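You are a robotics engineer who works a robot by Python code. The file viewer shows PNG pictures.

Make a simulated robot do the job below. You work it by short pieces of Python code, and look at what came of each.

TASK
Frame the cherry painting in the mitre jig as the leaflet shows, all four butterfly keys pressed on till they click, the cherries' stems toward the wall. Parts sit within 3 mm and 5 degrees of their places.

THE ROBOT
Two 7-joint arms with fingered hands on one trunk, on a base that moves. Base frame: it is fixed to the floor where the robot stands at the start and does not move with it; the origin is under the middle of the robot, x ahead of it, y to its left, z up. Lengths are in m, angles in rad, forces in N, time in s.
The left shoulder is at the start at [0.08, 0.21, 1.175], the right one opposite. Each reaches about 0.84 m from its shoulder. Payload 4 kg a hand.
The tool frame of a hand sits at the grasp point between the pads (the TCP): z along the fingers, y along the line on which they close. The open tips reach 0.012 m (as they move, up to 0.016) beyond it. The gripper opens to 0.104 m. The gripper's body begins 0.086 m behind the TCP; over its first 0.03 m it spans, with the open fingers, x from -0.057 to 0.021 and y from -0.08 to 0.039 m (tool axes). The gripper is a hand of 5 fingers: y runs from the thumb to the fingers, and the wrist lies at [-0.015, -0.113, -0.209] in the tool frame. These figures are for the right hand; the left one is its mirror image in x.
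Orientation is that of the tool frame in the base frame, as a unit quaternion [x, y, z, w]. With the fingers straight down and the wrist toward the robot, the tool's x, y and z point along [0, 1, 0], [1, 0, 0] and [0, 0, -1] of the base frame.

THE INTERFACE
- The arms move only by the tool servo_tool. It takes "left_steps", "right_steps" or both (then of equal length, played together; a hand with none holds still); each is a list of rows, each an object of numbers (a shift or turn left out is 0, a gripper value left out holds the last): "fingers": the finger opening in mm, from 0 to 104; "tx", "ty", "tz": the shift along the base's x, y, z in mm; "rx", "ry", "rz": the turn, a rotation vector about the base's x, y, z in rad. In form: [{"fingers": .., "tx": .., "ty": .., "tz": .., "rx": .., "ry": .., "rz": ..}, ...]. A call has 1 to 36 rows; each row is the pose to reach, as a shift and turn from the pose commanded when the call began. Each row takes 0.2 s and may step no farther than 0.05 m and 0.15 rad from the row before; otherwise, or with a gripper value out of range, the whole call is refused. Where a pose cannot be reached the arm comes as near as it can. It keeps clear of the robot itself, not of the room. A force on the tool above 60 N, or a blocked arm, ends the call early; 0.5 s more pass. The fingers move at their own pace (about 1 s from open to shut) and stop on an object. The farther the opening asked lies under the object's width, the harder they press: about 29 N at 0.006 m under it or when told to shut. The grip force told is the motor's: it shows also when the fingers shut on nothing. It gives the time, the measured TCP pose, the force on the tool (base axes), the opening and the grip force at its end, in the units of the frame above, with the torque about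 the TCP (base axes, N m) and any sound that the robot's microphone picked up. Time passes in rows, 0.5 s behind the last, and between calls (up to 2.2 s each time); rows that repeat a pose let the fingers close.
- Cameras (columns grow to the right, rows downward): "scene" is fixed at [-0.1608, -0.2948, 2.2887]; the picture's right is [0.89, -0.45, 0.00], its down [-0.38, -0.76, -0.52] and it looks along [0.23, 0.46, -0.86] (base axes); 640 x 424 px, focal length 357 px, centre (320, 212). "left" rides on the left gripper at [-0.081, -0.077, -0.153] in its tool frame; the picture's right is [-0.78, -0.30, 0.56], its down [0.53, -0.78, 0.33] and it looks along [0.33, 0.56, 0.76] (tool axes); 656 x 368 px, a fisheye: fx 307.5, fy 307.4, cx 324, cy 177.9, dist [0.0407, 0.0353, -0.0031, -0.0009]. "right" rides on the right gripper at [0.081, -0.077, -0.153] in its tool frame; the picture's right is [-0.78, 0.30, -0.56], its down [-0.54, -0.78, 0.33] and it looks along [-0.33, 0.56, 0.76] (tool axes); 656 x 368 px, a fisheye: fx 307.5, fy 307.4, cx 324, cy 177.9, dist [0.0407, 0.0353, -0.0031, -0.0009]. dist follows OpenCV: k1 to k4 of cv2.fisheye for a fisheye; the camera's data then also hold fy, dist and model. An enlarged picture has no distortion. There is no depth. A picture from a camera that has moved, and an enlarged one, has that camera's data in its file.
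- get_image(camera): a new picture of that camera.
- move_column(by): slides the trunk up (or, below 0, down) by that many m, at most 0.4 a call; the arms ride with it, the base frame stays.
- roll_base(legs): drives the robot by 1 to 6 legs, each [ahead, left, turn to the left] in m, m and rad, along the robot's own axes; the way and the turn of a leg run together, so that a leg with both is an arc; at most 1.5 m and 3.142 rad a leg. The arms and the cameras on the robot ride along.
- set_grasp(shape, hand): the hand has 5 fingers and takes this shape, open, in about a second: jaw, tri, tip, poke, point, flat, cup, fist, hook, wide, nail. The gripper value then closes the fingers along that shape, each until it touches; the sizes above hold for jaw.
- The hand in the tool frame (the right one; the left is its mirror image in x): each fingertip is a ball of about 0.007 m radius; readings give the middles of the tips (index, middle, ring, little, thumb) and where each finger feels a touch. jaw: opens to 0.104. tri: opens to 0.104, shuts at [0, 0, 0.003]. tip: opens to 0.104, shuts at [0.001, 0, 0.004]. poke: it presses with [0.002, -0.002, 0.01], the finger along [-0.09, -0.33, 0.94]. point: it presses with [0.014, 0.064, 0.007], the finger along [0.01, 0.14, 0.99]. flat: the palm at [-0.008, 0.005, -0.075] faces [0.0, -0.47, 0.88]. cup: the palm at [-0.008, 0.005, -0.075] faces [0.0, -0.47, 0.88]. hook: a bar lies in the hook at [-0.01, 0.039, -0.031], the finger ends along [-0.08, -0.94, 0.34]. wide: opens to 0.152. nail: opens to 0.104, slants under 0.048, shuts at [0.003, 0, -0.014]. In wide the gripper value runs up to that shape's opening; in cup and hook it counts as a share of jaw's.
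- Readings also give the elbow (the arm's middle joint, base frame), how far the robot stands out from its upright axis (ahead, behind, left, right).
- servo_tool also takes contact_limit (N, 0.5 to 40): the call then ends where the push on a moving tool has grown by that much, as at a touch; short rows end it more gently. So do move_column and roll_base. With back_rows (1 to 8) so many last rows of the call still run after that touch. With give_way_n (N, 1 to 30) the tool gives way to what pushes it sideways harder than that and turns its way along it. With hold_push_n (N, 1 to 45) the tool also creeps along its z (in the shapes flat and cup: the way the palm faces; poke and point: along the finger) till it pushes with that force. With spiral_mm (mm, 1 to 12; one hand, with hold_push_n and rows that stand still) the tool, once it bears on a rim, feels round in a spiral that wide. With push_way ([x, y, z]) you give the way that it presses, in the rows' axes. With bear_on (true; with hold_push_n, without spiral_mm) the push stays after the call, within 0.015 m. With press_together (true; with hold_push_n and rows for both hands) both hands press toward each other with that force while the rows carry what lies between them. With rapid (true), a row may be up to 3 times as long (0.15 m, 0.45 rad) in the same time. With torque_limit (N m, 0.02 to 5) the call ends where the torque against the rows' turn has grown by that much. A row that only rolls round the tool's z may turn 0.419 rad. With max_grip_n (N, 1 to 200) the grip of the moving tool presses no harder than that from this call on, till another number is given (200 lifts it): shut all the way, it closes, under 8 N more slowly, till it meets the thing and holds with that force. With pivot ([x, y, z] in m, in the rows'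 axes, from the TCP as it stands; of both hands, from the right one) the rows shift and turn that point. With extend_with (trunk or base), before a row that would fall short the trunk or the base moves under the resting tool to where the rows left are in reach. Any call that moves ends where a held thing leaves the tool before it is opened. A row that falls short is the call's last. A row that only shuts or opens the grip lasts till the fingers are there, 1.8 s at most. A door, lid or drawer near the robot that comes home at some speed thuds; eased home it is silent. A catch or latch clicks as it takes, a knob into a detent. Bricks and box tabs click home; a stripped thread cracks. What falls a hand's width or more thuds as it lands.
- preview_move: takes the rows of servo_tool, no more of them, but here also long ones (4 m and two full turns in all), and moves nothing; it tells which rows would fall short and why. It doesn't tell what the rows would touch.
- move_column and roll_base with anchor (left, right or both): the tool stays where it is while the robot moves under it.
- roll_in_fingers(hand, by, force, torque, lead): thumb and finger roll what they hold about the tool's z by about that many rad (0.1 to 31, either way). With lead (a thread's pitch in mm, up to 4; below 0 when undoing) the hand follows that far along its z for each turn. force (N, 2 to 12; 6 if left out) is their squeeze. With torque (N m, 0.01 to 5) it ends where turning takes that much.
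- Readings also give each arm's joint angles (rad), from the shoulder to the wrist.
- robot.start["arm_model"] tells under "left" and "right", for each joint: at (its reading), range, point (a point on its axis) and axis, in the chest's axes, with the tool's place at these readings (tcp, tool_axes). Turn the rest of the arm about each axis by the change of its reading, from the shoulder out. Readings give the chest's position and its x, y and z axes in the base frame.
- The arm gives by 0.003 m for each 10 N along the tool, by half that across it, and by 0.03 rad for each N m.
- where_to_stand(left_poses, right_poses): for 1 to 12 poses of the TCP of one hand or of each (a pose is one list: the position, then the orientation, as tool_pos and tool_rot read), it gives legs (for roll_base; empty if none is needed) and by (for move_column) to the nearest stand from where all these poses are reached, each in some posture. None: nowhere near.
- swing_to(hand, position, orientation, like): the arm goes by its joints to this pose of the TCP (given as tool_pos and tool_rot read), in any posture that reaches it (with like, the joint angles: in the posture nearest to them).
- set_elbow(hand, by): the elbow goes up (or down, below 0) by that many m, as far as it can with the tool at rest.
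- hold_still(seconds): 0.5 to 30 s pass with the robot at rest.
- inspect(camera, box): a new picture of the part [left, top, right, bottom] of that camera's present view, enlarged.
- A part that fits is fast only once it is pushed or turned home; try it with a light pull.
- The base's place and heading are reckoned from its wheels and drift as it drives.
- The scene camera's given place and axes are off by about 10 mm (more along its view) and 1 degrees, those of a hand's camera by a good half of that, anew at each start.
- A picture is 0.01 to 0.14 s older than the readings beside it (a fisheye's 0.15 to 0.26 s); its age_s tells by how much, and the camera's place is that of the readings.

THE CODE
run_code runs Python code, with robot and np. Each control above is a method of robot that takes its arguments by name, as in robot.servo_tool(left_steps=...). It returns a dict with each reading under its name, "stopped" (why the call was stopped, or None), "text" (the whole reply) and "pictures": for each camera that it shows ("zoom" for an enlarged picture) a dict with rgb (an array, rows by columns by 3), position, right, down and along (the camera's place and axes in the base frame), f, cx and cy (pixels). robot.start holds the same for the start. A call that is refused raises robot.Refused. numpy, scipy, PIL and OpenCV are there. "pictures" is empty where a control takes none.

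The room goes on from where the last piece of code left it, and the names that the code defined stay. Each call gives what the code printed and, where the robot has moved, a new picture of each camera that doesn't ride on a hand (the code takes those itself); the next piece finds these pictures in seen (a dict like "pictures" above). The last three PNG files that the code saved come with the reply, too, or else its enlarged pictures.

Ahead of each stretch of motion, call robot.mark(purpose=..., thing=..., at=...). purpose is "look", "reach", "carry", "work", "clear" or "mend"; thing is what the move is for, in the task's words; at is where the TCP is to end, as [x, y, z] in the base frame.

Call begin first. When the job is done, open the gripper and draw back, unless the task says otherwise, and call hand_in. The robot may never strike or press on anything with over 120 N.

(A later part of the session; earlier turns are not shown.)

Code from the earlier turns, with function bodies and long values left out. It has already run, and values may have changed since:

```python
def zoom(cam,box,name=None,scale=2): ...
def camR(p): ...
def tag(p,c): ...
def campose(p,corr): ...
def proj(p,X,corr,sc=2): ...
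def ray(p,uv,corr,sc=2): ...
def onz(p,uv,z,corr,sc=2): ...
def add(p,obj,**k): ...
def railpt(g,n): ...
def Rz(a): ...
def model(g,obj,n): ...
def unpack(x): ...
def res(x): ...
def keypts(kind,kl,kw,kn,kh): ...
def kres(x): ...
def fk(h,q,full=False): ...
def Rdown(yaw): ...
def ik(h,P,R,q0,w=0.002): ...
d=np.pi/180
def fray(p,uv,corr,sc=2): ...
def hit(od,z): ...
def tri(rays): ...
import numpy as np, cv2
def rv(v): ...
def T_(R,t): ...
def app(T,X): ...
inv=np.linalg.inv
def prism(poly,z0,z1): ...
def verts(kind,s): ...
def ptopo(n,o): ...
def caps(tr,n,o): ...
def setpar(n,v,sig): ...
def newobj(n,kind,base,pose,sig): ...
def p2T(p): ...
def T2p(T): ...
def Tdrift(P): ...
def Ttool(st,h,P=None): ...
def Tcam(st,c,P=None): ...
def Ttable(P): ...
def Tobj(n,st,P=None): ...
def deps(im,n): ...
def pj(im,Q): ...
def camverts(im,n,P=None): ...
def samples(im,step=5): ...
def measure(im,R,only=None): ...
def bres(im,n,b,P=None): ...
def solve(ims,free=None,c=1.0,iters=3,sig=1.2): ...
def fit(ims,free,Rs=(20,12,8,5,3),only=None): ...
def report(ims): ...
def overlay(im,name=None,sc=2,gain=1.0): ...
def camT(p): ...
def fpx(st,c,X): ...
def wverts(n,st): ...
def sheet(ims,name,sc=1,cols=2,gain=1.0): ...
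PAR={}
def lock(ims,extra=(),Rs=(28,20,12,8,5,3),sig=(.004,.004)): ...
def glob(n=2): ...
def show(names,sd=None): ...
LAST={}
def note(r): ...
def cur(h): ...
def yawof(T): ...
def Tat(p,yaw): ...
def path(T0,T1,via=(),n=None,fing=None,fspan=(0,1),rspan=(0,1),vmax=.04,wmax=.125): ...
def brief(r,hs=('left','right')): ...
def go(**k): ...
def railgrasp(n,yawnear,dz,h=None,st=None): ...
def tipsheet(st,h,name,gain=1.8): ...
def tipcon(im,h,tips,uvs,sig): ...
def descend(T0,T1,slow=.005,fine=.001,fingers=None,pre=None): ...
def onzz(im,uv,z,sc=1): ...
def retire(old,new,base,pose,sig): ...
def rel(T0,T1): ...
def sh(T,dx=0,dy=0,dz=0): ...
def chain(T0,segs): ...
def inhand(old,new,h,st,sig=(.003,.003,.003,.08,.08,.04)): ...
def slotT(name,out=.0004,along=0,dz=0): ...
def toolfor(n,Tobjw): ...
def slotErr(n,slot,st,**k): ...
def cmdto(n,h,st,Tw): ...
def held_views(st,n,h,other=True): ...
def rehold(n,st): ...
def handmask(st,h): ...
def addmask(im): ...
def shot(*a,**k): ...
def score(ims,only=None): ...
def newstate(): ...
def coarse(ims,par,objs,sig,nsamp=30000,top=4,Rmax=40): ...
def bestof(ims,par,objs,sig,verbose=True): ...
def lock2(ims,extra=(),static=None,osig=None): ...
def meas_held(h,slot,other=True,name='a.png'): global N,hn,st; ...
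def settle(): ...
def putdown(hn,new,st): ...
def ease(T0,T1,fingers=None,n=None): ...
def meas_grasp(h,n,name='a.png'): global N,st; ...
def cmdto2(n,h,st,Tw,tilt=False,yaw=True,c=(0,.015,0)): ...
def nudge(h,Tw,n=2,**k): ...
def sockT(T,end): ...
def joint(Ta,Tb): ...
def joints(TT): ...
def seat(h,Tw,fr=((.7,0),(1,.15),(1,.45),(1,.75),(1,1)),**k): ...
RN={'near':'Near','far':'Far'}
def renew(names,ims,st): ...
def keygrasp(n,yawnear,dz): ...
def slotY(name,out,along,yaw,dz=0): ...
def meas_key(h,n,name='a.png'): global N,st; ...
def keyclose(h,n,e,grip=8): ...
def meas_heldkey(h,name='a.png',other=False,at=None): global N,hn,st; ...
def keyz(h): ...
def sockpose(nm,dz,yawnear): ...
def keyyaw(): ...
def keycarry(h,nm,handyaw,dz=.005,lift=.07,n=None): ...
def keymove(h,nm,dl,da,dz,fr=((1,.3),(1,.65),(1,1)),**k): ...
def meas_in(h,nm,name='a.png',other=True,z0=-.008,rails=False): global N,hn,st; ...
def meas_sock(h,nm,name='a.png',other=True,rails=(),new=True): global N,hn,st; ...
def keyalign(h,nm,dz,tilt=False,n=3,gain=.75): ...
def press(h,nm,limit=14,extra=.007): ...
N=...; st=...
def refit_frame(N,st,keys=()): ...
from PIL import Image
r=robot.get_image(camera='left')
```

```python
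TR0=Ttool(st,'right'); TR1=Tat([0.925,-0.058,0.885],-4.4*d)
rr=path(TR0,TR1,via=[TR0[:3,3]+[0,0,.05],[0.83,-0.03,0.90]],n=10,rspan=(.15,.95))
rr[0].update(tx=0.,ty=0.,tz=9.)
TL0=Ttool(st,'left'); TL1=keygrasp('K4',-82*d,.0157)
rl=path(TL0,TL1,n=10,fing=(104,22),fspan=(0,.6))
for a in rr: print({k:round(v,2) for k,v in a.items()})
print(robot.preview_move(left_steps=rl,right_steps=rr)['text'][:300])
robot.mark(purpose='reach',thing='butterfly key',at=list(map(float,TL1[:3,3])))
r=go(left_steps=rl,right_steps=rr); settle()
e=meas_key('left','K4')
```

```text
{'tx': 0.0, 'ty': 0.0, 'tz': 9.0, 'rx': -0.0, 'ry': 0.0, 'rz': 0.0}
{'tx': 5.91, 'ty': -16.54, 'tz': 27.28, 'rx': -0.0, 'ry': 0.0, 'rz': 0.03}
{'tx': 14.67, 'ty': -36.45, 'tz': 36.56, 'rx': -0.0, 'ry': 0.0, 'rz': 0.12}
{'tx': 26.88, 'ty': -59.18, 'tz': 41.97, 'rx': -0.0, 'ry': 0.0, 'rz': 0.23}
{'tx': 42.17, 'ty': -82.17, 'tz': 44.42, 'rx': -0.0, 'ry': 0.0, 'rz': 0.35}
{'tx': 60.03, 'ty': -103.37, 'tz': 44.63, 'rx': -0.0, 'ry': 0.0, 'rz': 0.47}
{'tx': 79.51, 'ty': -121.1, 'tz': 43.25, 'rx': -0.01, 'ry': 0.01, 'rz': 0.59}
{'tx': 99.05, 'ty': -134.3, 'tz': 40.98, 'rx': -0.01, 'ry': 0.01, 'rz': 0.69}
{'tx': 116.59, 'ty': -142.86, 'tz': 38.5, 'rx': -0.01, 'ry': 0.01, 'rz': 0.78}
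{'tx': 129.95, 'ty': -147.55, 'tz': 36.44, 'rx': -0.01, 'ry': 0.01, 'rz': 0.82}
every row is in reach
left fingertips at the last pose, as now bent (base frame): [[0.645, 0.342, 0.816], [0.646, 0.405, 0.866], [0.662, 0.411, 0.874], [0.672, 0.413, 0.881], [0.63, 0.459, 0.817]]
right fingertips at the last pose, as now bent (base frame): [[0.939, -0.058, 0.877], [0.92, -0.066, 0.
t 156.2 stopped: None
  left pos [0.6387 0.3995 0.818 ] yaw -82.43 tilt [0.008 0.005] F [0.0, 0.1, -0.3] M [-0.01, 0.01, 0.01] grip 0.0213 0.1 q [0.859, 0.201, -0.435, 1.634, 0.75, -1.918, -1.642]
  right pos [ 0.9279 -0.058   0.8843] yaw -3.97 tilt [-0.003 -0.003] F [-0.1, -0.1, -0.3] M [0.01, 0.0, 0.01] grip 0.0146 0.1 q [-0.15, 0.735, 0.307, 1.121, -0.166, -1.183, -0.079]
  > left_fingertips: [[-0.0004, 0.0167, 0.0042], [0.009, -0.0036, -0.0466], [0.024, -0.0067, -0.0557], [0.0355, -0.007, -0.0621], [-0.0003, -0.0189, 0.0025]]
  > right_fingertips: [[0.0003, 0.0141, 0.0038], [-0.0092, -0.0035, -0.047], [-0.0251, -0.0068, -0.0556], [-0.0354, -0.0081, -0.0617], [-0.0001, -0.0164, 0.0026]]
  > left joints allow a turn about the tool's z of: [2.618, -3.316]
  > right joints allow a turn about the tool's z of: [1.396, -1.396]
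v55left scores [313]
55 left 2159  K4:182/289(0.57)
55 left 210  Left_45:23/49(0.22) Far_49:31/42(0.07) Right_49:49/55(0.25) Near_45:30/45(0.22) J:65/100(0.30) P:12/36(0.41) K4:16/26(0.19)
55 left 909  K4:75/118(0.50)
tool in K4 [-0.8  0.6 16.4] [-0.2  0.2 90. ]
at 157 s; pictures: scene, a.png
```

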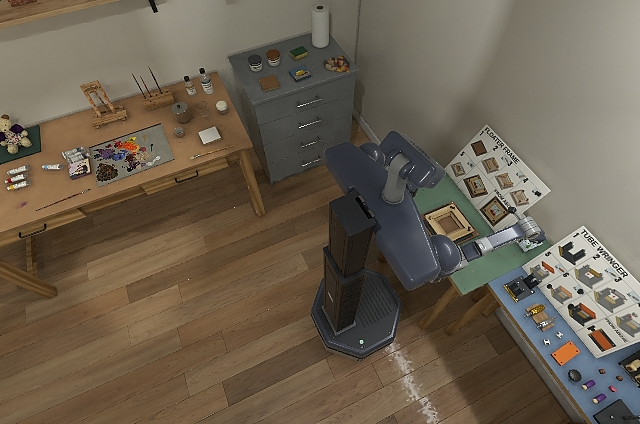

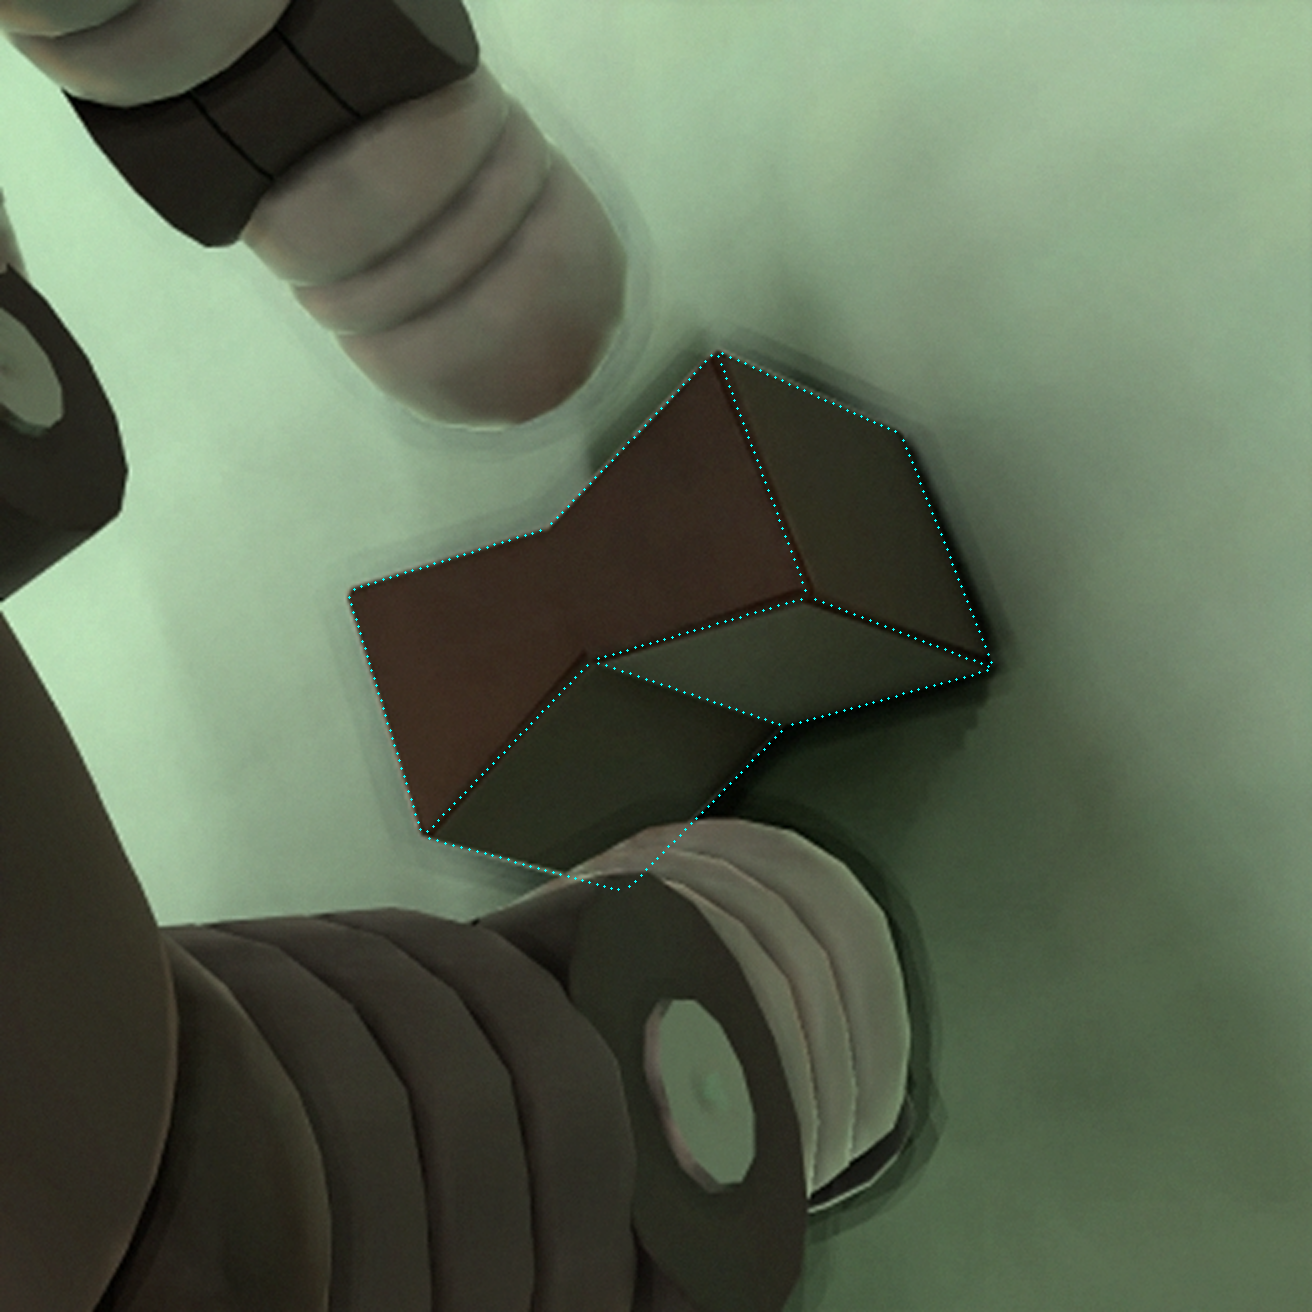

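```python
hn=keyclose('left','K4',e)
meas_heldkey('left'); keyz('left'); ZH=PAR[hn][2]; print(ZH); overlay(N[0],'a.png',gain=1.8)
```

```text
shift [-0.8036  0.     -0.9454]
t 158.8 stopped: None
  left pos [0.6389 0.3996 0.818 ] yaw -82.43 tilt [0.008 0.005] F [-0.8, -0.5, -0.2] M [-0.01, 0.01, 0.0] grip 0.0044 8.1 q [0.857, 0.201, -0.435, 1.634, 0.75, -1.918, -1.642]
  > left_mean force: [0.1, 0.03, 0.07]
  > left_fingertips: [[-0.0022, 0.0081, 0.004], [0.0093, -0.0025, -0.0526], [0.0253, -0.0069, -0.061], [0.0363, -0.0085, -0.0667], [0.0, -0.01, 0.0023]]
  > left_touch: [[-0.0006, 0.0027, 0.0038], -, -, -, [-0.0021, -0.0043, 0.0032]]
  > right_mean force: [-0.15, 0.07, 0.02]
  > left joints allow a turn about the tool's z of: [2.618, -3.316]
v56left scores [144]
K4h_56 scores [115, 97, 93, 101]
56 left 2290  K4h_56:100/309(0.18)
56 left 966  K4h_56:41/127(0.28)
56 left 210  K4h_56:6/26(0.24) Left_45:23/49(0.24) Far_49:31/42(0.11) Right_49:48/55(0.19) Near_45:30/45(0.11) J:68/104(0.19) P:10/36(0.46)
K4h_56 in hand [ -1.48  -1.92 -14.56] [ -0.3  -2.1 -96. ]
K4h_56 in hand [ -0.56  -1.15 -16.47] [ -0.6  -1.9 -96.3]
-0.016469582443820418
at 159 s; pictures: scene, a.png
```

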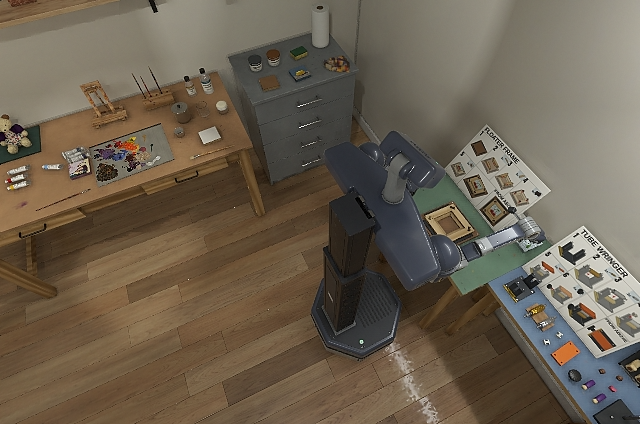

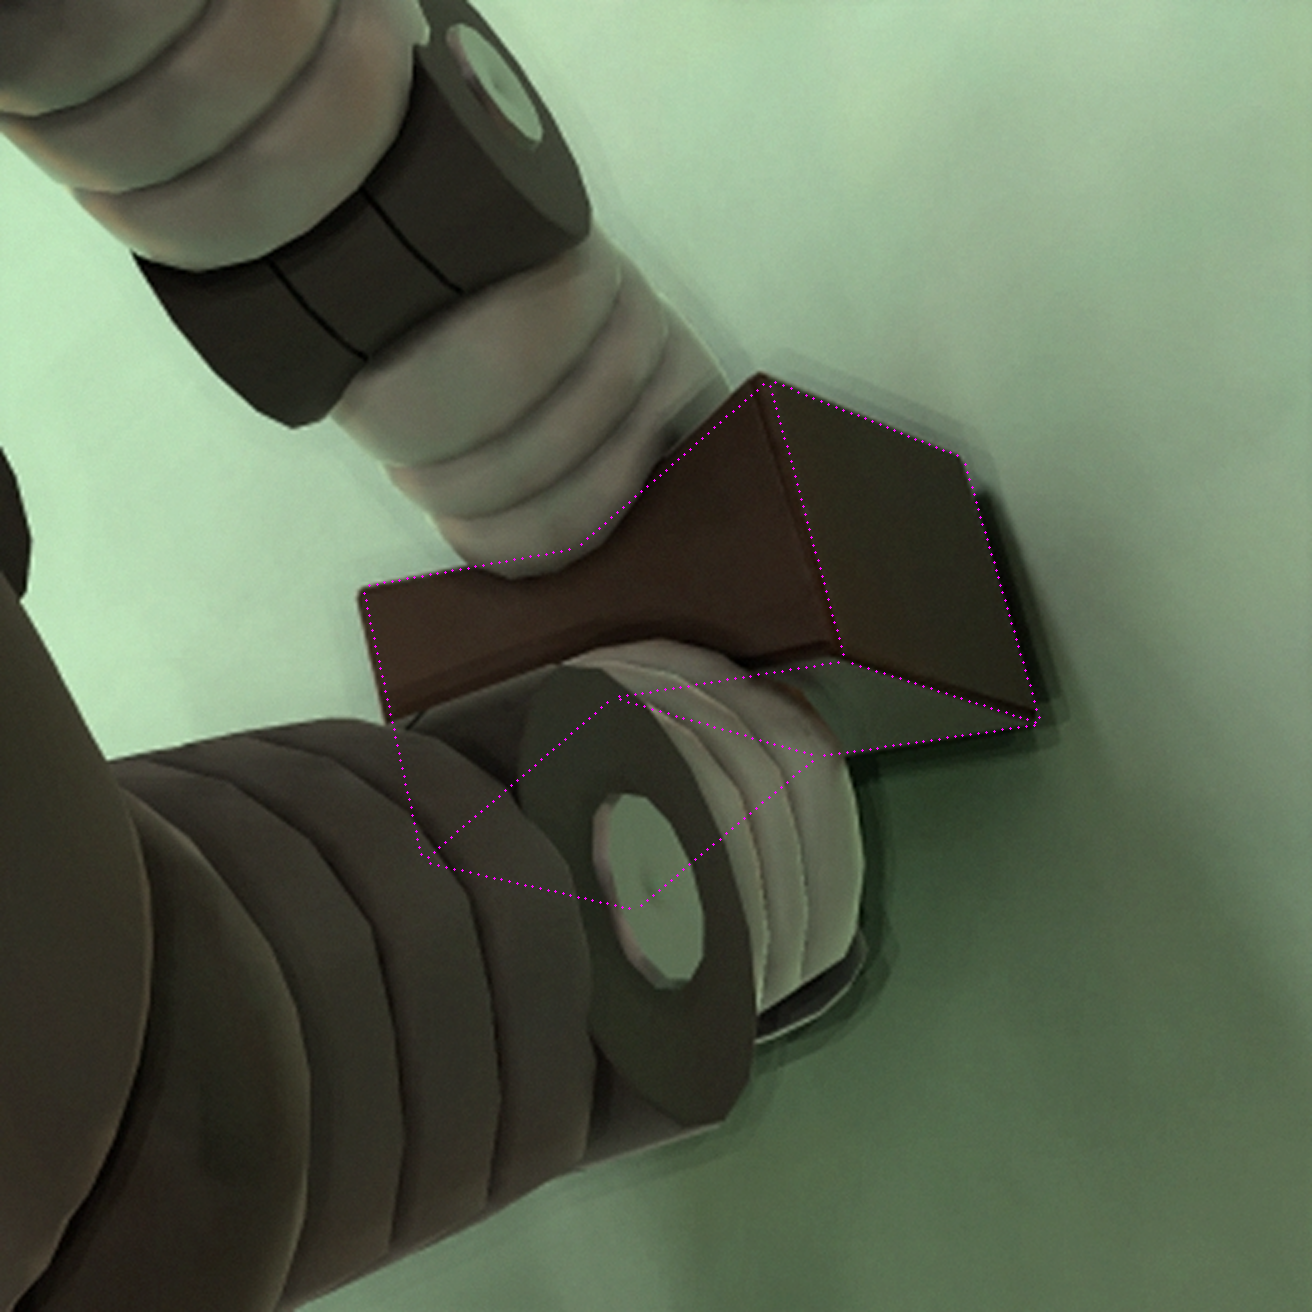

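```python
ZH=-.0159
keycarry('left','NL',-47*d,dz=.004,lift=.06)
e=meas_sock('left','NL',other=False,rails=['near','left'])
```

```text
10 [0.6609 0.2381 0.8534] -40.88285319438421 every row is in reach
left fingertips at the last pose, as n
t 161.7 stopped: None
  left pos [0.6593 0.2369 0.8507] yaw -40.61 tilt [0.002 0.005] F [0.9, 0.0, -0.3] M [0.0, -0.01, 0.0] grip 0.0056 8.3 q [0.494, -0.075, -0.648, 1.991, 0.283, -1.374, -0.541]
  > left_fingertips: [[-0.0022, 0.0081, 0.004], [0.0097, -0.0021, -0.06], [0.0253, -0.0037, -0.0665], [0.0369, -0.0055, -0.0707], [0.0007, -0.0105, 0.0026]]
  > left_touch: [[-0.0017, 0.0032, 0.004], -, -, -, [-0.0009, -0.0039, 0.0024]]
  > left joints allow a turn about the tool's z of: [3.491, -1.571]
v57left scores [1460]
K4h_57_91 scores [100, 96, 79, 96]
NR shear -0.13 gap 0.27; FR shear 0.07 gap 0.45; FL shear -0.02 gap 0.40; NL shear 0.61 gap 0.54; 
K4h_57_91 in hand [ -1.35  -1.44 -15.9 ] [ -1.6   2.1 -95. ] tool [0.6597 0.2372 0.8512]
key vs NL long,across,up [ 2.02 -0.79  2.4 ] tilt,yaw [-2.  -1.6  1.5]
at 162 s; pictures: scene, a.png
```

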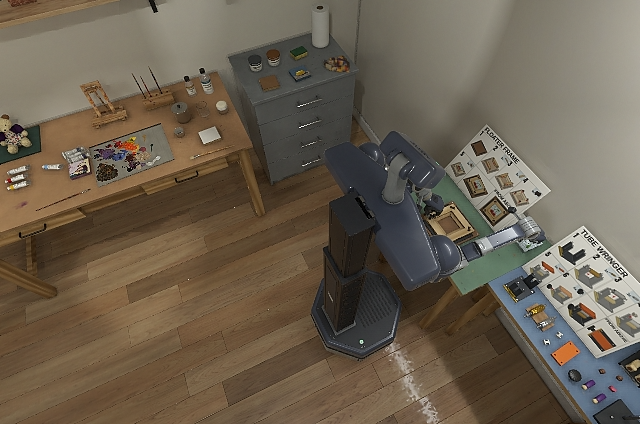

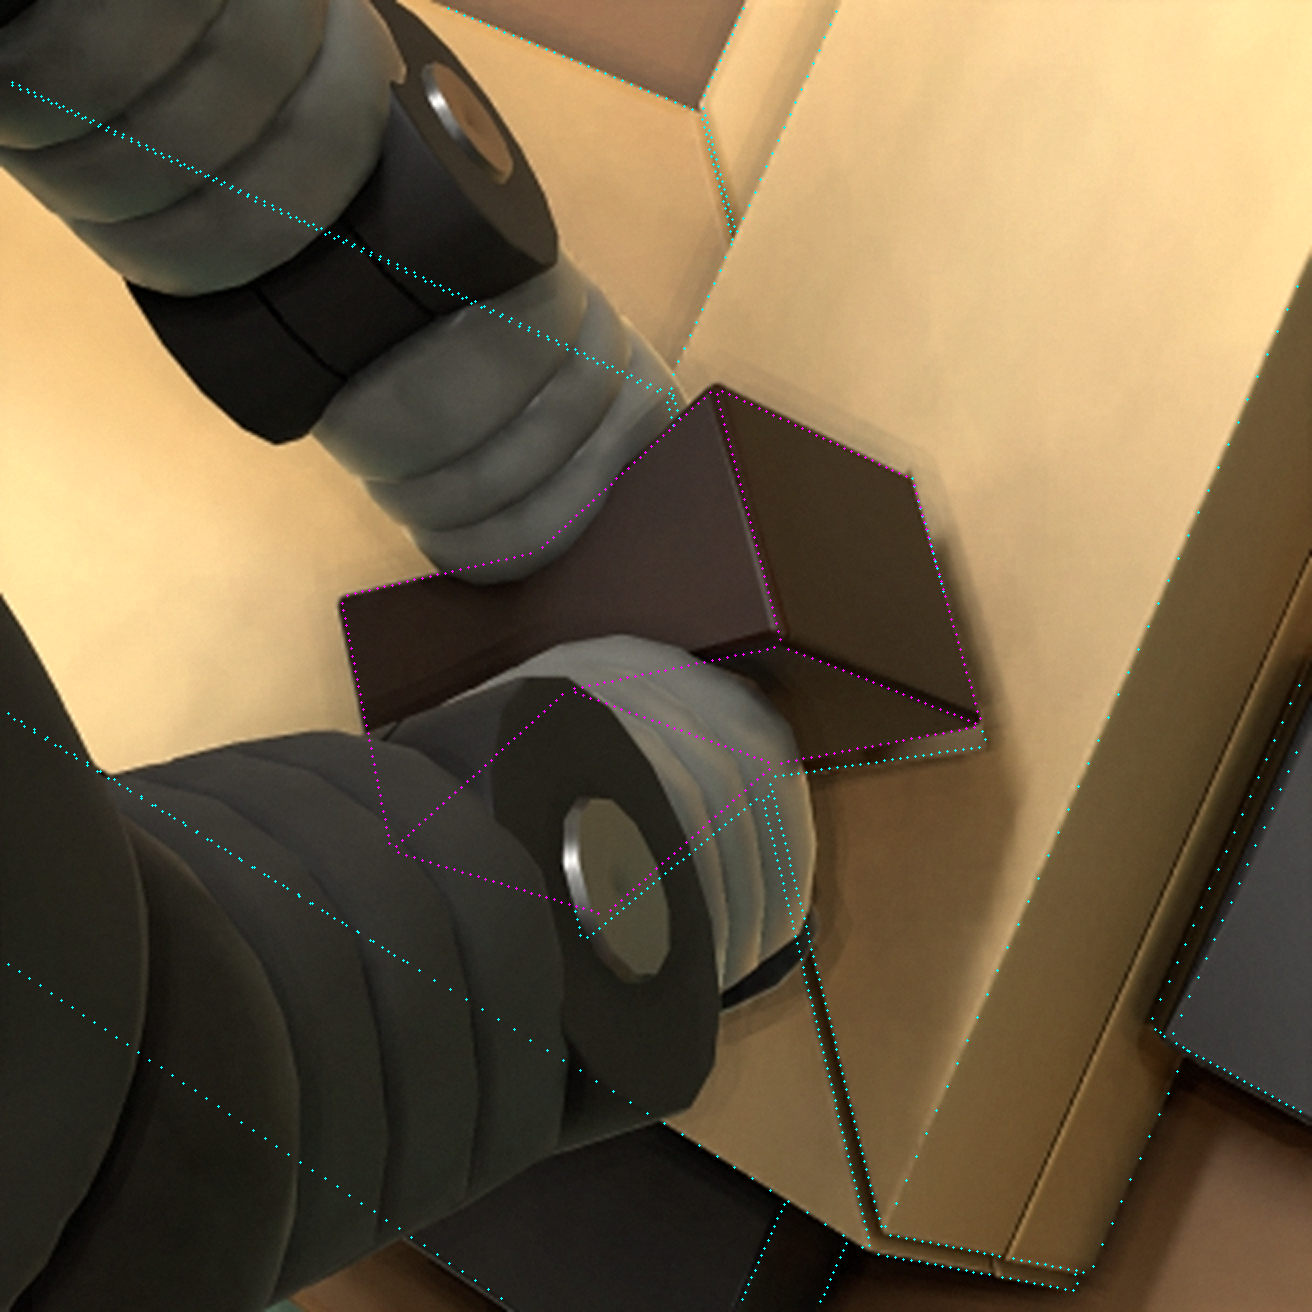

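```python
keyalign('left','NL',.0012,gain=.8)
e=meas_sock('left','NL',other=False,rails=['near','left'])
```

```text
t 163.2 stopped: None
  left pos [0.661  0.2394 0.8499] yaw -42.20 tilt [0.    0.004] F [-0.4, 0.3, 1.0] M [-0.02, -0.04, -0.02] grip 0.0056 8.3 q [0.501, -0.059, -0.639, 1.981, 0.314, -1.389, -0.572]
  > left_fingertips: [[-0.0022, 0.0081, 0.004], [0.0097, -0.0021, -0.06], [0.0253, -0.0037, -0.0665], [0.0369, -0.0055, -0.0707], [-0.0009, -0.0102, 0.0024]]
  > left_touch: [[-0.0026, 0.0022, 0.0038], -, -, -, [-0.0007, -0.0041, 0.0021]]
  > left joints allow a turn about the tool's z of: [3.491, -1.571]
v58left scores [1536]
K4h_58_94 scores [92, 90, 95, 77]
NR shear -0.12 gap 0.27; FR shear 0.07 gap 0.45; FL shear 0.06 gap 0.36; NL shear 0.63 gap 0.53; 
K4h_58_94 in hand [ -1.28  -1.5  -15.9 ] [ -1.4   2.4 -92.2] tool [0.6616 0.2395 0.8511]
key vs NL long,across,up [-0.96 -1.17  2.3 ] tilt,yaw [-2.5 -1.5  2.8]
at 164 s; pictures: scene, a.png
```

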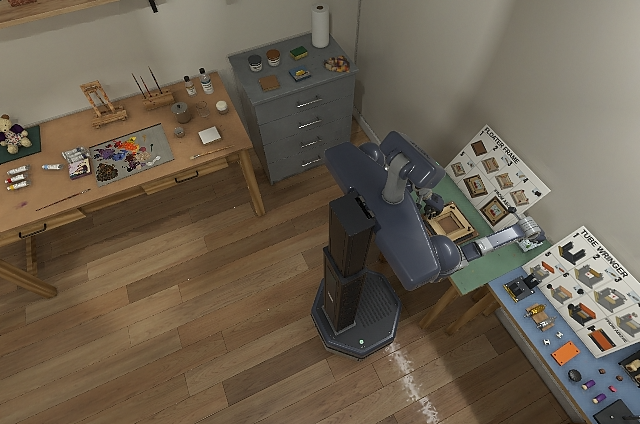

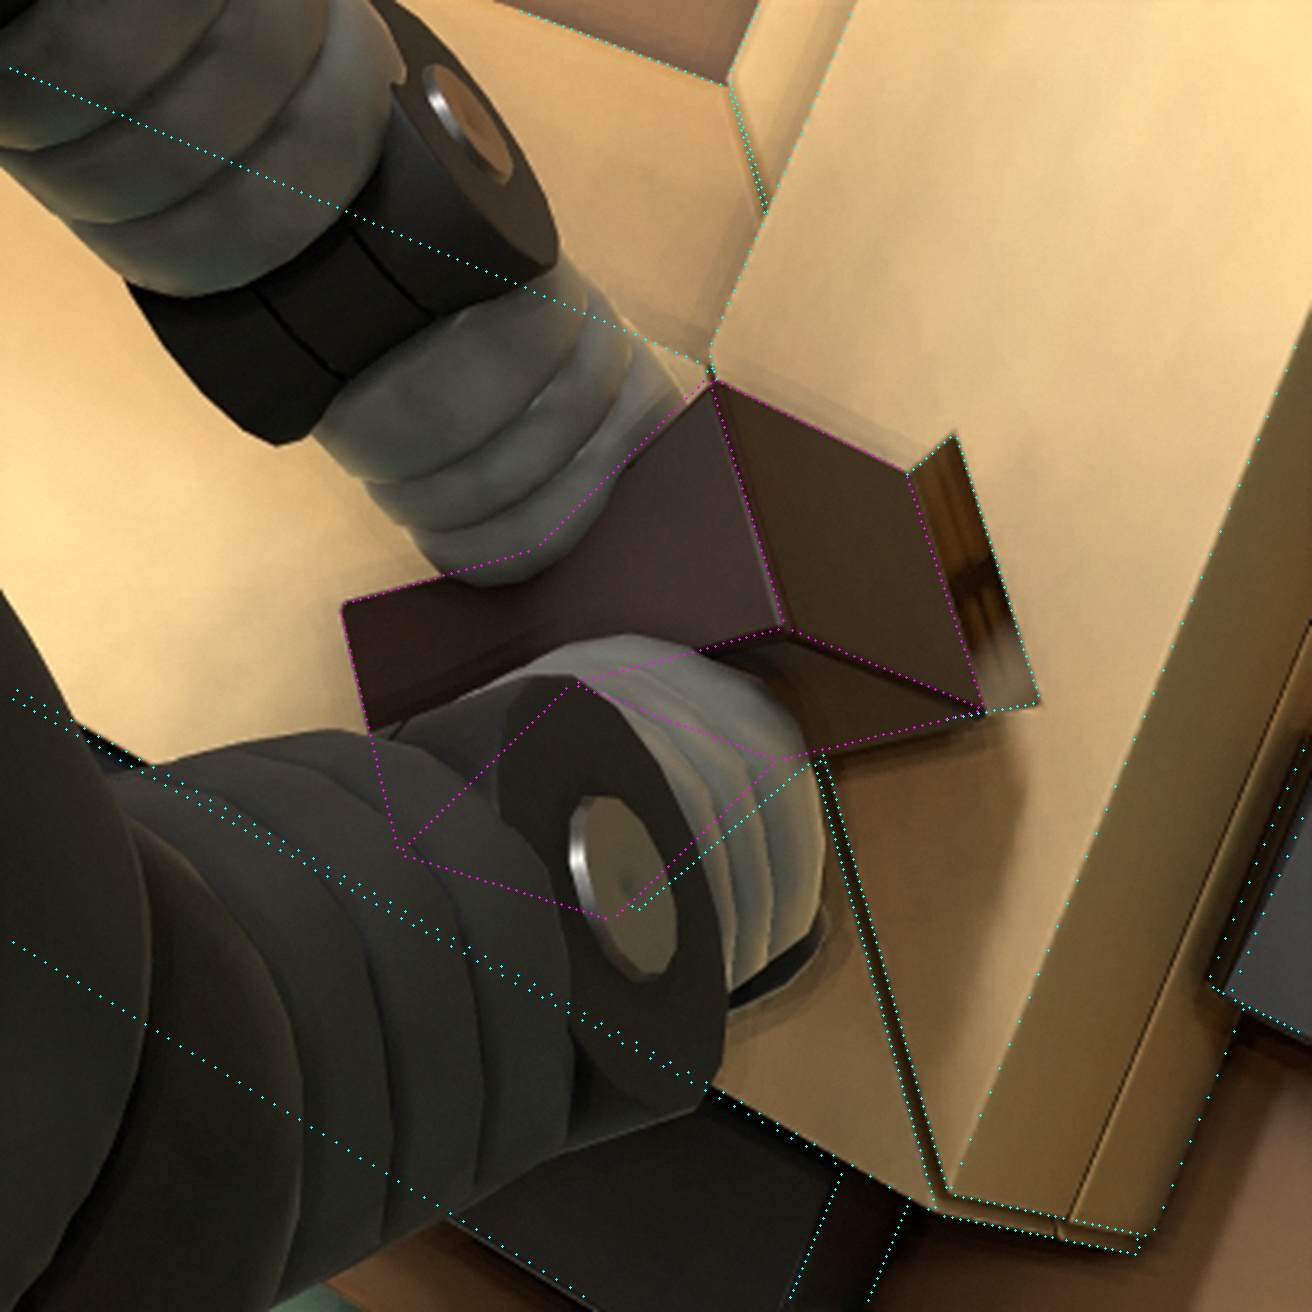

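```python
from scipy.optimize import minimize
def sock_margin(nm,pose):
    a,b=dict(NR=('near','right'),FR=('right','far'),FL=('far','left'),NL=('left','near'))[nm]
    S=sockpose(nm,0,keyyaw()); V=verts('rail',PAR['sh_rail'])[:12]
    A=app(inv(S)@Tobj(RN[a],st),V[1:5])[:,:2]*1000; B=app(inv(S)@Tobj(RN[b],st),V[7:11])[:,:2]*1000
    K=verts('key',PAR['sh_key'])[:6,:2]*1000; c,s=np.cos(pose[2]*d),np.sin(pose[2]*d); K=K@np.array([[c,s],[-s,c]])+pose[:2]
    m=[]
    for Hh in (A,B):
        sg=np.sign(Hh[1,0]); ke=K[[0,1]] if sg>0 else K[[3,4]]; cen=Hh.mean(0)
        for i in range(3):
            t=Hh[i+1]-Hh[i]; n=np.array([-t[1],t[0]])/np.linalg.norm(t); n*=np.sign((cen-Hh[i])@n)
            m+=list((ke-Hh[i])@n)
            if i!=1: m+=[((K[[2,5]]-Hh[i])@n).min()]
    return np.min(m),A,B
print(sock_margin('NL',np.array([0,0,0.]))[1:])
for yw in (-3,-2,-1,0,1,2,3):
    o=minimize(lambda p:-sock_margin('NL',np.r_[p,yw])[0],[0.1,0.1],method='Nelder-Mead'); print(yw,o.x.round(2),round(-o.fun,2))
```

```text
(array([[ -0.2776,  -4.1801],
       [-11.4864,  -7.1502],
       [-11.4211,   6.6216],
       [ -0.241 ,   3.5453]]), array([[ 0.2491,  4.1797],
       [11.4292,  7.256 ],
       [11.4945, -6.5157],
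       [ 0.2857, -3.5456]]))
-3 [-0.9  0.3] -0.47
-2 [-0.8   0.27] -0.27
-1 [0.11 0.03] -0.06
0 [-0.57  0.18] 0.11
1 [-0.43  0.12] 0.15
2 [-0.31  0.09] 0.16
3 [-0.01  0.05] 0.14
at 164 s; pictures: none, as the robot has not moved
```

```python
keymove('left','NL',.6,.85,-1.3,contact_limit=3)
e=meas_sock('left','NL',other=False)
```

```text
t 164.6 stopped: None
  left pos [0.6608 0.239  0.8503] yaw -42.20 tilt [0.    0.004] F [0.0, 0.6, 0.5] M [0.0, -0.01, 0.0] grip 0.0056 8.1 q [0.499, -0.056, -0.641, 1.979, 0.312, -1.389, -0.567]
  > left_fingertips: [[-0.0022, 0.0081, 0.004], [0.0097, -0.0021, -0.06], [0.0253, -0.0037, -0.0665], [0.0369, -0.0055, -0.0707], [-0.0009, -0.0102, 0.0024]]
  > left_touch: [[-0.0018, 0.0024, 0.0037], -, -, -, [-0.0008, -0.0043, 0.0017]]
  > left joints allow a turn about the tool's z of: [3.491, -1.571]
mean F [-0.01, -0.03, 0.1]
v59left scores [1521]
K4h_59_97 scores [97, 85, 85]
K4h_59_97 in hand [ -1.28  -1.51 -15.9 ] [ -1.4   2.4 -92.2] tool [0.6621 0.2386 0.8512]
key vs NL long,across,up [-0.7  -0.17  2.34] tilt,yaw [-2.5 -1.5  2.8]
at 165 s; pictures: scene, a.png
```

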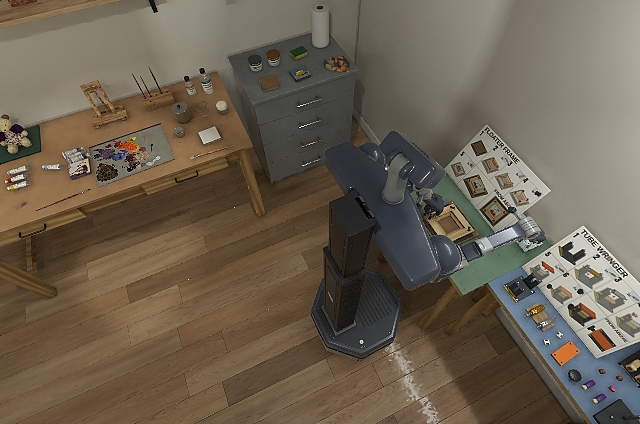

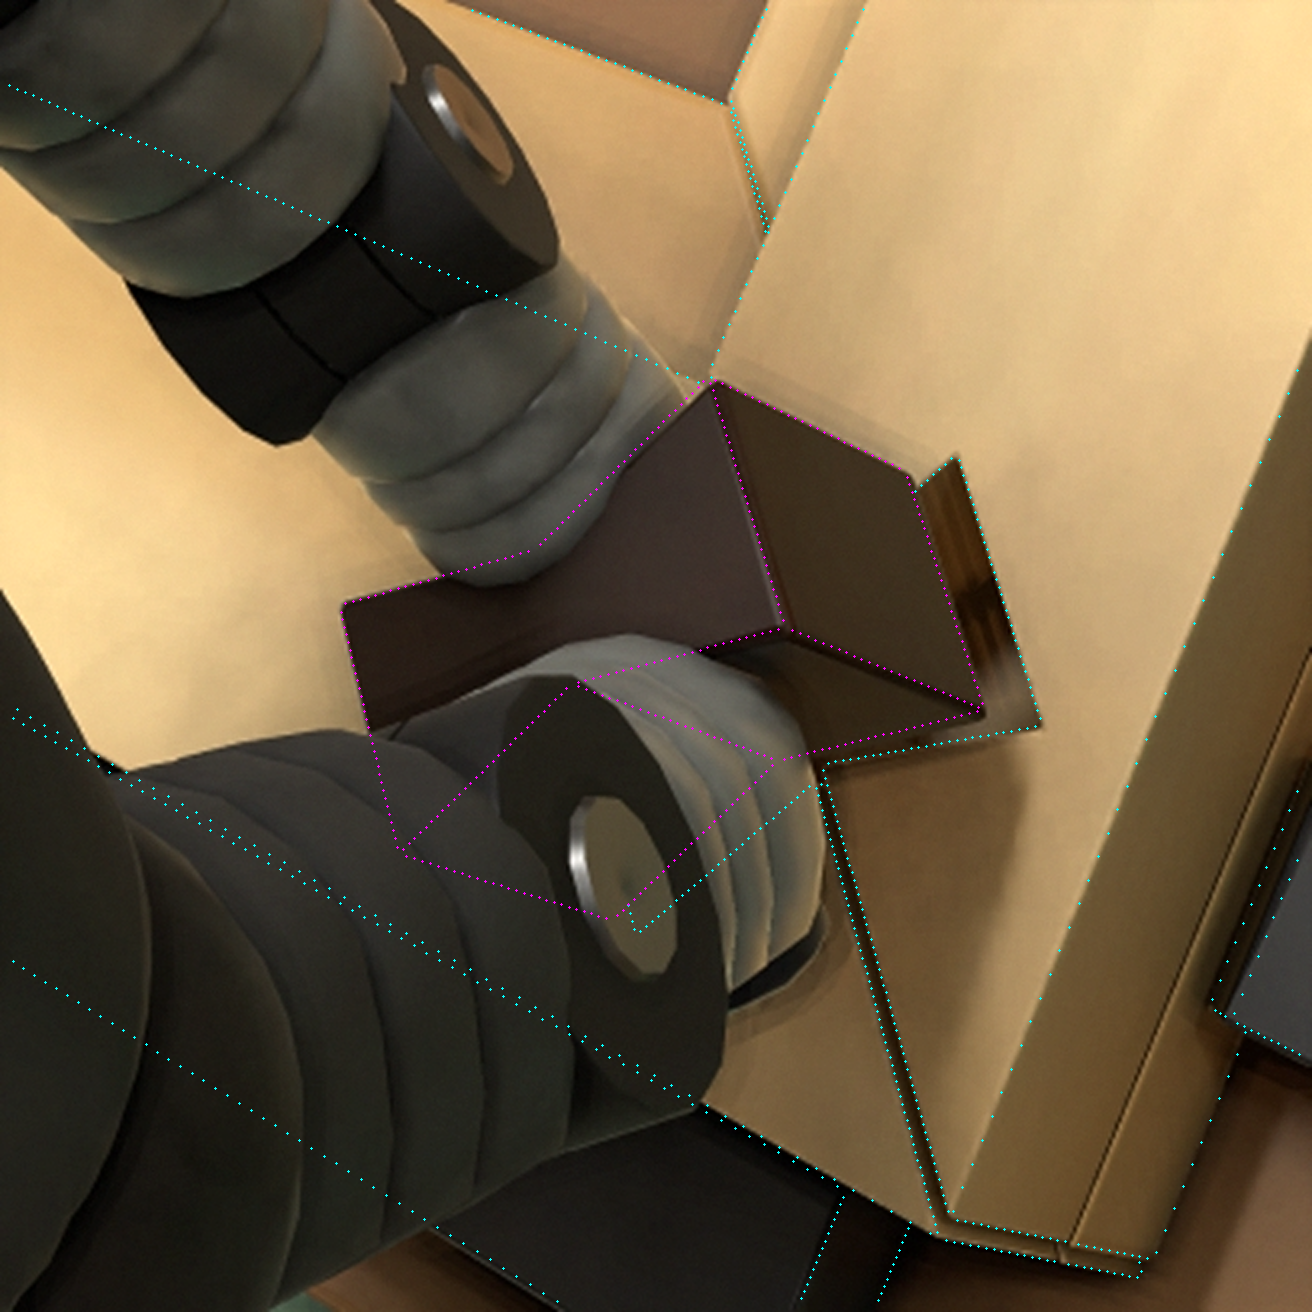

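```python
keymove('left','NL',.45,.1,-3.0,contact_limit=3)
e=meas_sock('left','NL',other=False)
```

```text
t 166.1 stopped: None
  left pos [0.6611 0.2404 0.8469] yaw -42.20 tilt [0.    0.004] F [-0.4, -0.7, 0.8] M [-0.03, 0.02, 0.02] grip 0.0057 7.7 q [0.501, -0.063, -0.635, 1.97, 0.314, -1.377, -0.579]
  > left_fingertips: [[-0.0022, 0.0081, 0.004], [0.0097, -0.0021, -0.06], [0.0253, -0.0037, -0.0665], [0.0369, -0.0055, -0.0707], [-0.0009, -0.0102, 0.0024]]
  > left_touch: [[-0.0019, 0.0034, 0.0042], -, -, -, [-0.0006, -0.0042, 0.002]]
  > left joints allow a turn about the tool's z of: [3.491, -1.571]
mean F [0.16, -0.03, 0.31]
v60left scores [1512]
K4h_60_98 scores [95, 90, 85]
K4h_60_98 in hand [ -1.13  -1.47 -15.9 ] [ -1.2   1.7 -92.5] tool [0.6624 0.2396 0.8476]
key vs NL long,across,up [-1.58 -0.57 -1.2 ] tilt,yaw [-1.8 -1.2  2.5]
at 167 s; pictures: scene, a.png
```

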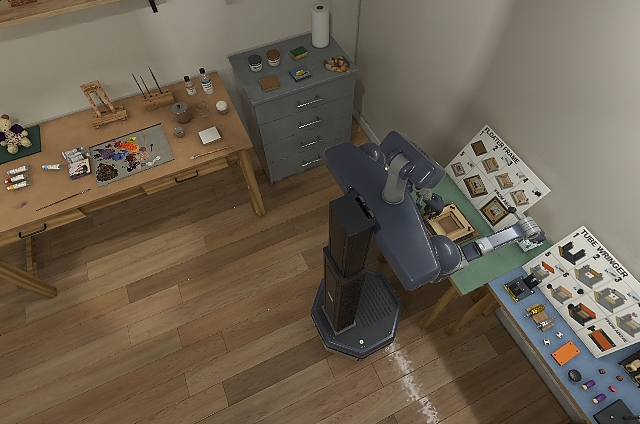

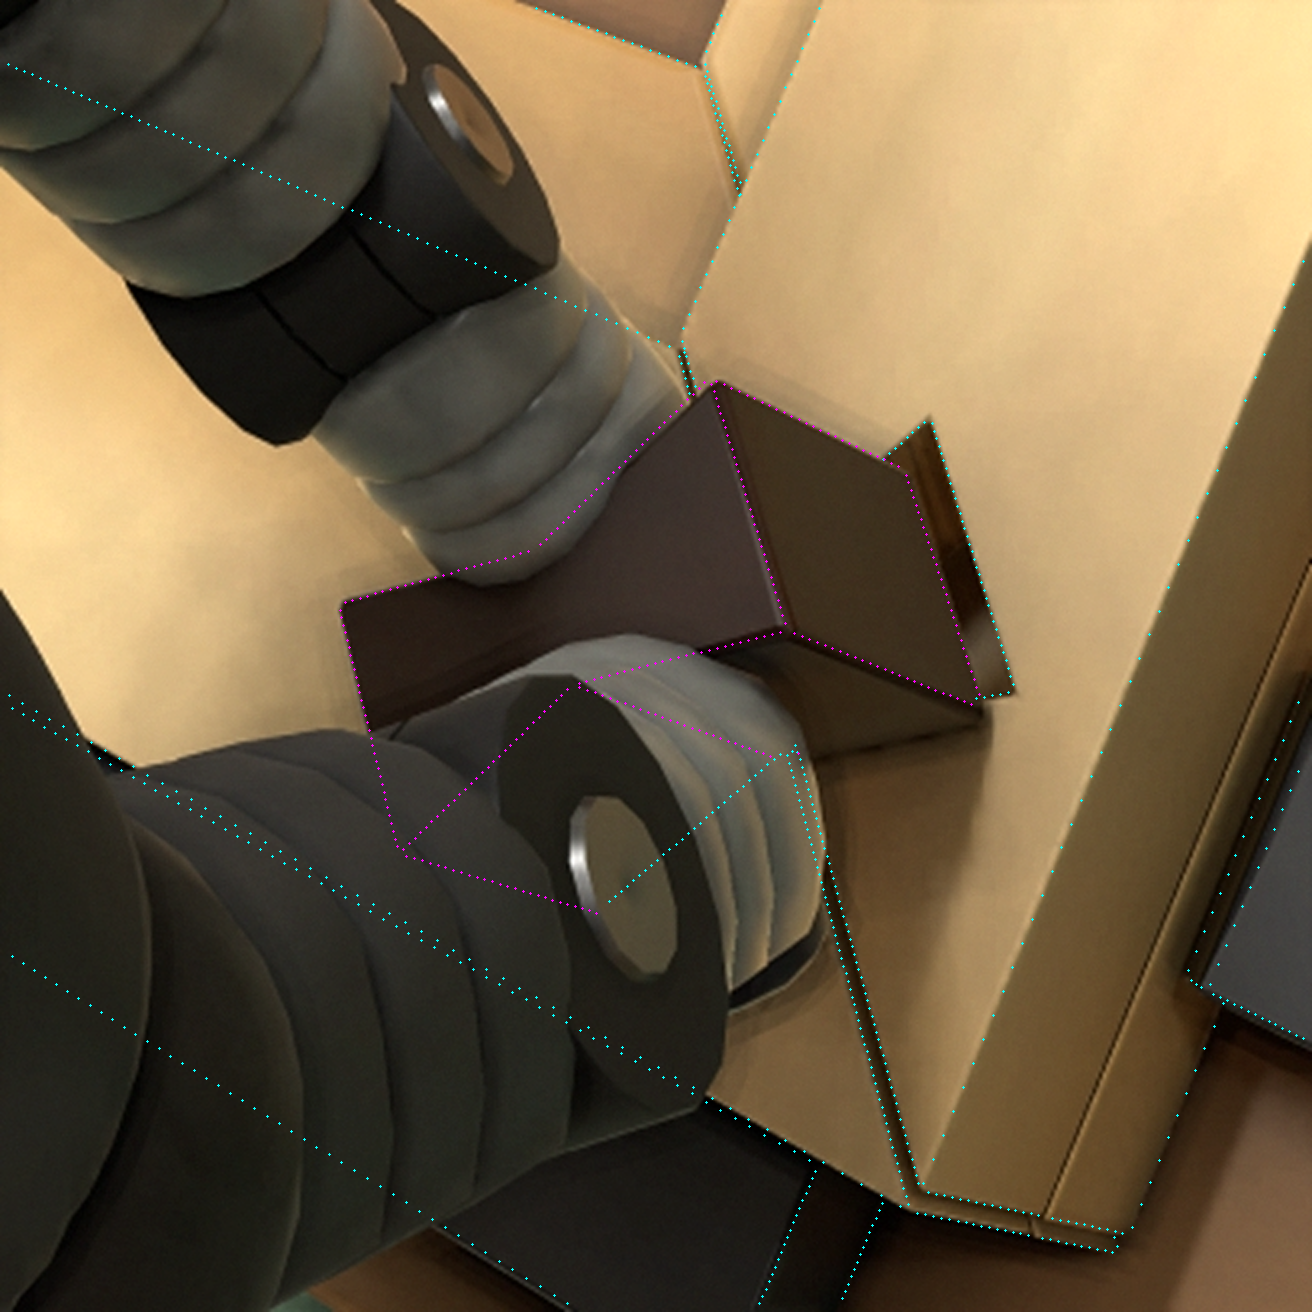

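```python
for z in (-.0142,-.0147):
    ZH=z; e=meas_sock('left','NL',other=False,new=False)
print(sockpose('NL',0,keyyaw())[:3,:3])
```

```text
v60left scores [1512]
K4h_60_99 scores [103, 97, 84, 79]
K4h_60_99 in hand [ -2.24  -2.44 -14.2 ] [ -1.5   1.5 -94. ] tool [0.6624 0.2396 0.8476]
key vs NL long,across,up [-0.52 -1.58  0.5 ] tilt,yaw [-1.5 -1.6  1. ]
v60left scores [1512]
K4h_60_100 scores [100, 98]
K4h_60_100 in hand [ -1.96  -2.19 -14.69] [ -1.5   1.4 -94.1] tool [0.6624 0.2396 0.8476]
key vs NL long,across,up [-0.79 -1.33  0.  ] tilt,yaw [-1.5 -1.5  1. ]
[[-0.7346  0.6785  0.    ]
 [-0.6785 -0.7346  0.    ]
 [ 0.      0.      1.    ]]
at 167 s; pictures: a.png
```

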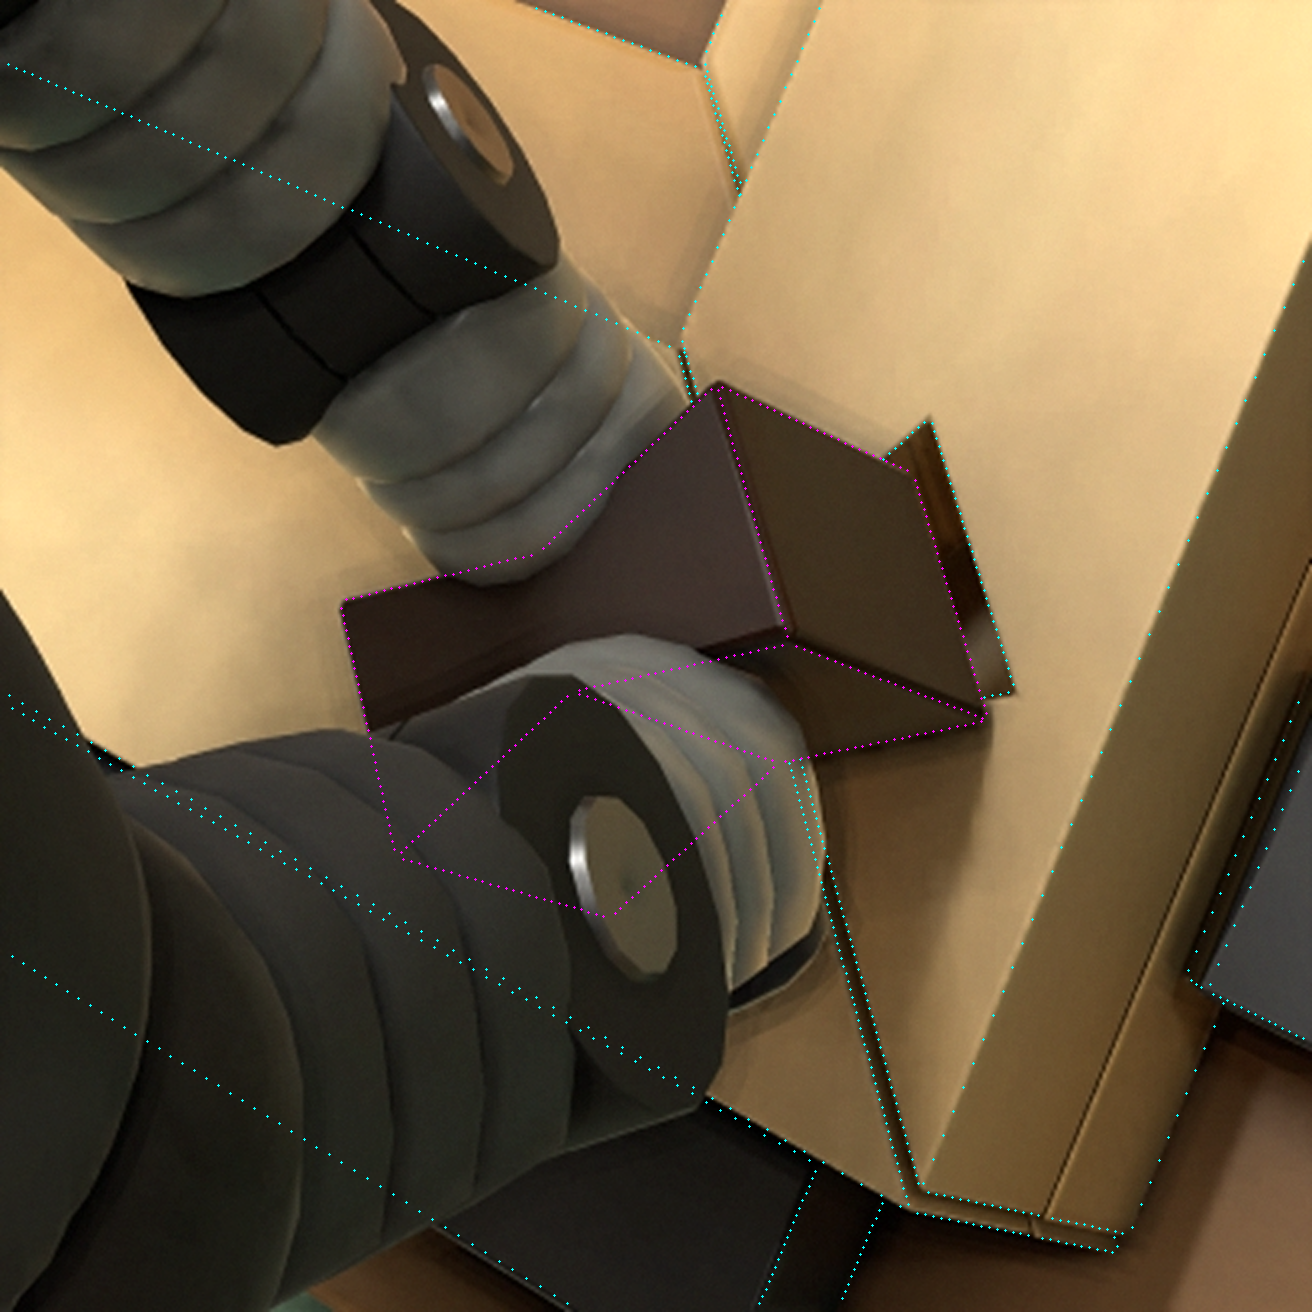

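```python
keymove('left','NL',.6,1.25,-.8,fr=((.6,0),(1,.3),(1,1)),contact_limit=3)
e=meas_sock('left','NL',other=False)
```

```text
t 167.5 stopped: None
  left pos [0.6619 0.2379 0.8456] yaw -42.20 tilt [0.    0.004] F [-1.3, 0.5, 0.5] M [0.01, 0.01, 0.03] grip 0.0057 8.1 q [0.496, -0.065, -0.641, 1.969, 0.309, -1.372, -0.572]
  > left_fingertips: [[-0.0022, 0.0081, 0.004], [0.0097, -0.0021, -0.06], [0.0253, -0.0037, -0.0665], [0.0369, -0.0055, -0.0707], [-0.0009, -0.0102, 0.0024]]
  > left_touch: [[-0.0024, 0.0026, 0.0042], -, -, -, [-0.0004, -0.0038, 0.0012]]
  > left joints allow a turn about the tool's z of: [3.491, -1.571]
mean F [-0.02, 0.24, 0.5]
v61left scores [1446]
K4h_61_101 scores [81, 84, 73]
K4h_61_101 in hand [ -2.26  -1.89 -14.7 ] [ -0.6   3.6 -92. ] tool [0.6621 0.2371 0.8468]
key vs NL long,across,up [ 0.79  0.02 -0.85] tilt,yaw [-3.7 -0.8  3. ]
at 168 s; pictures: scene, a.png
```

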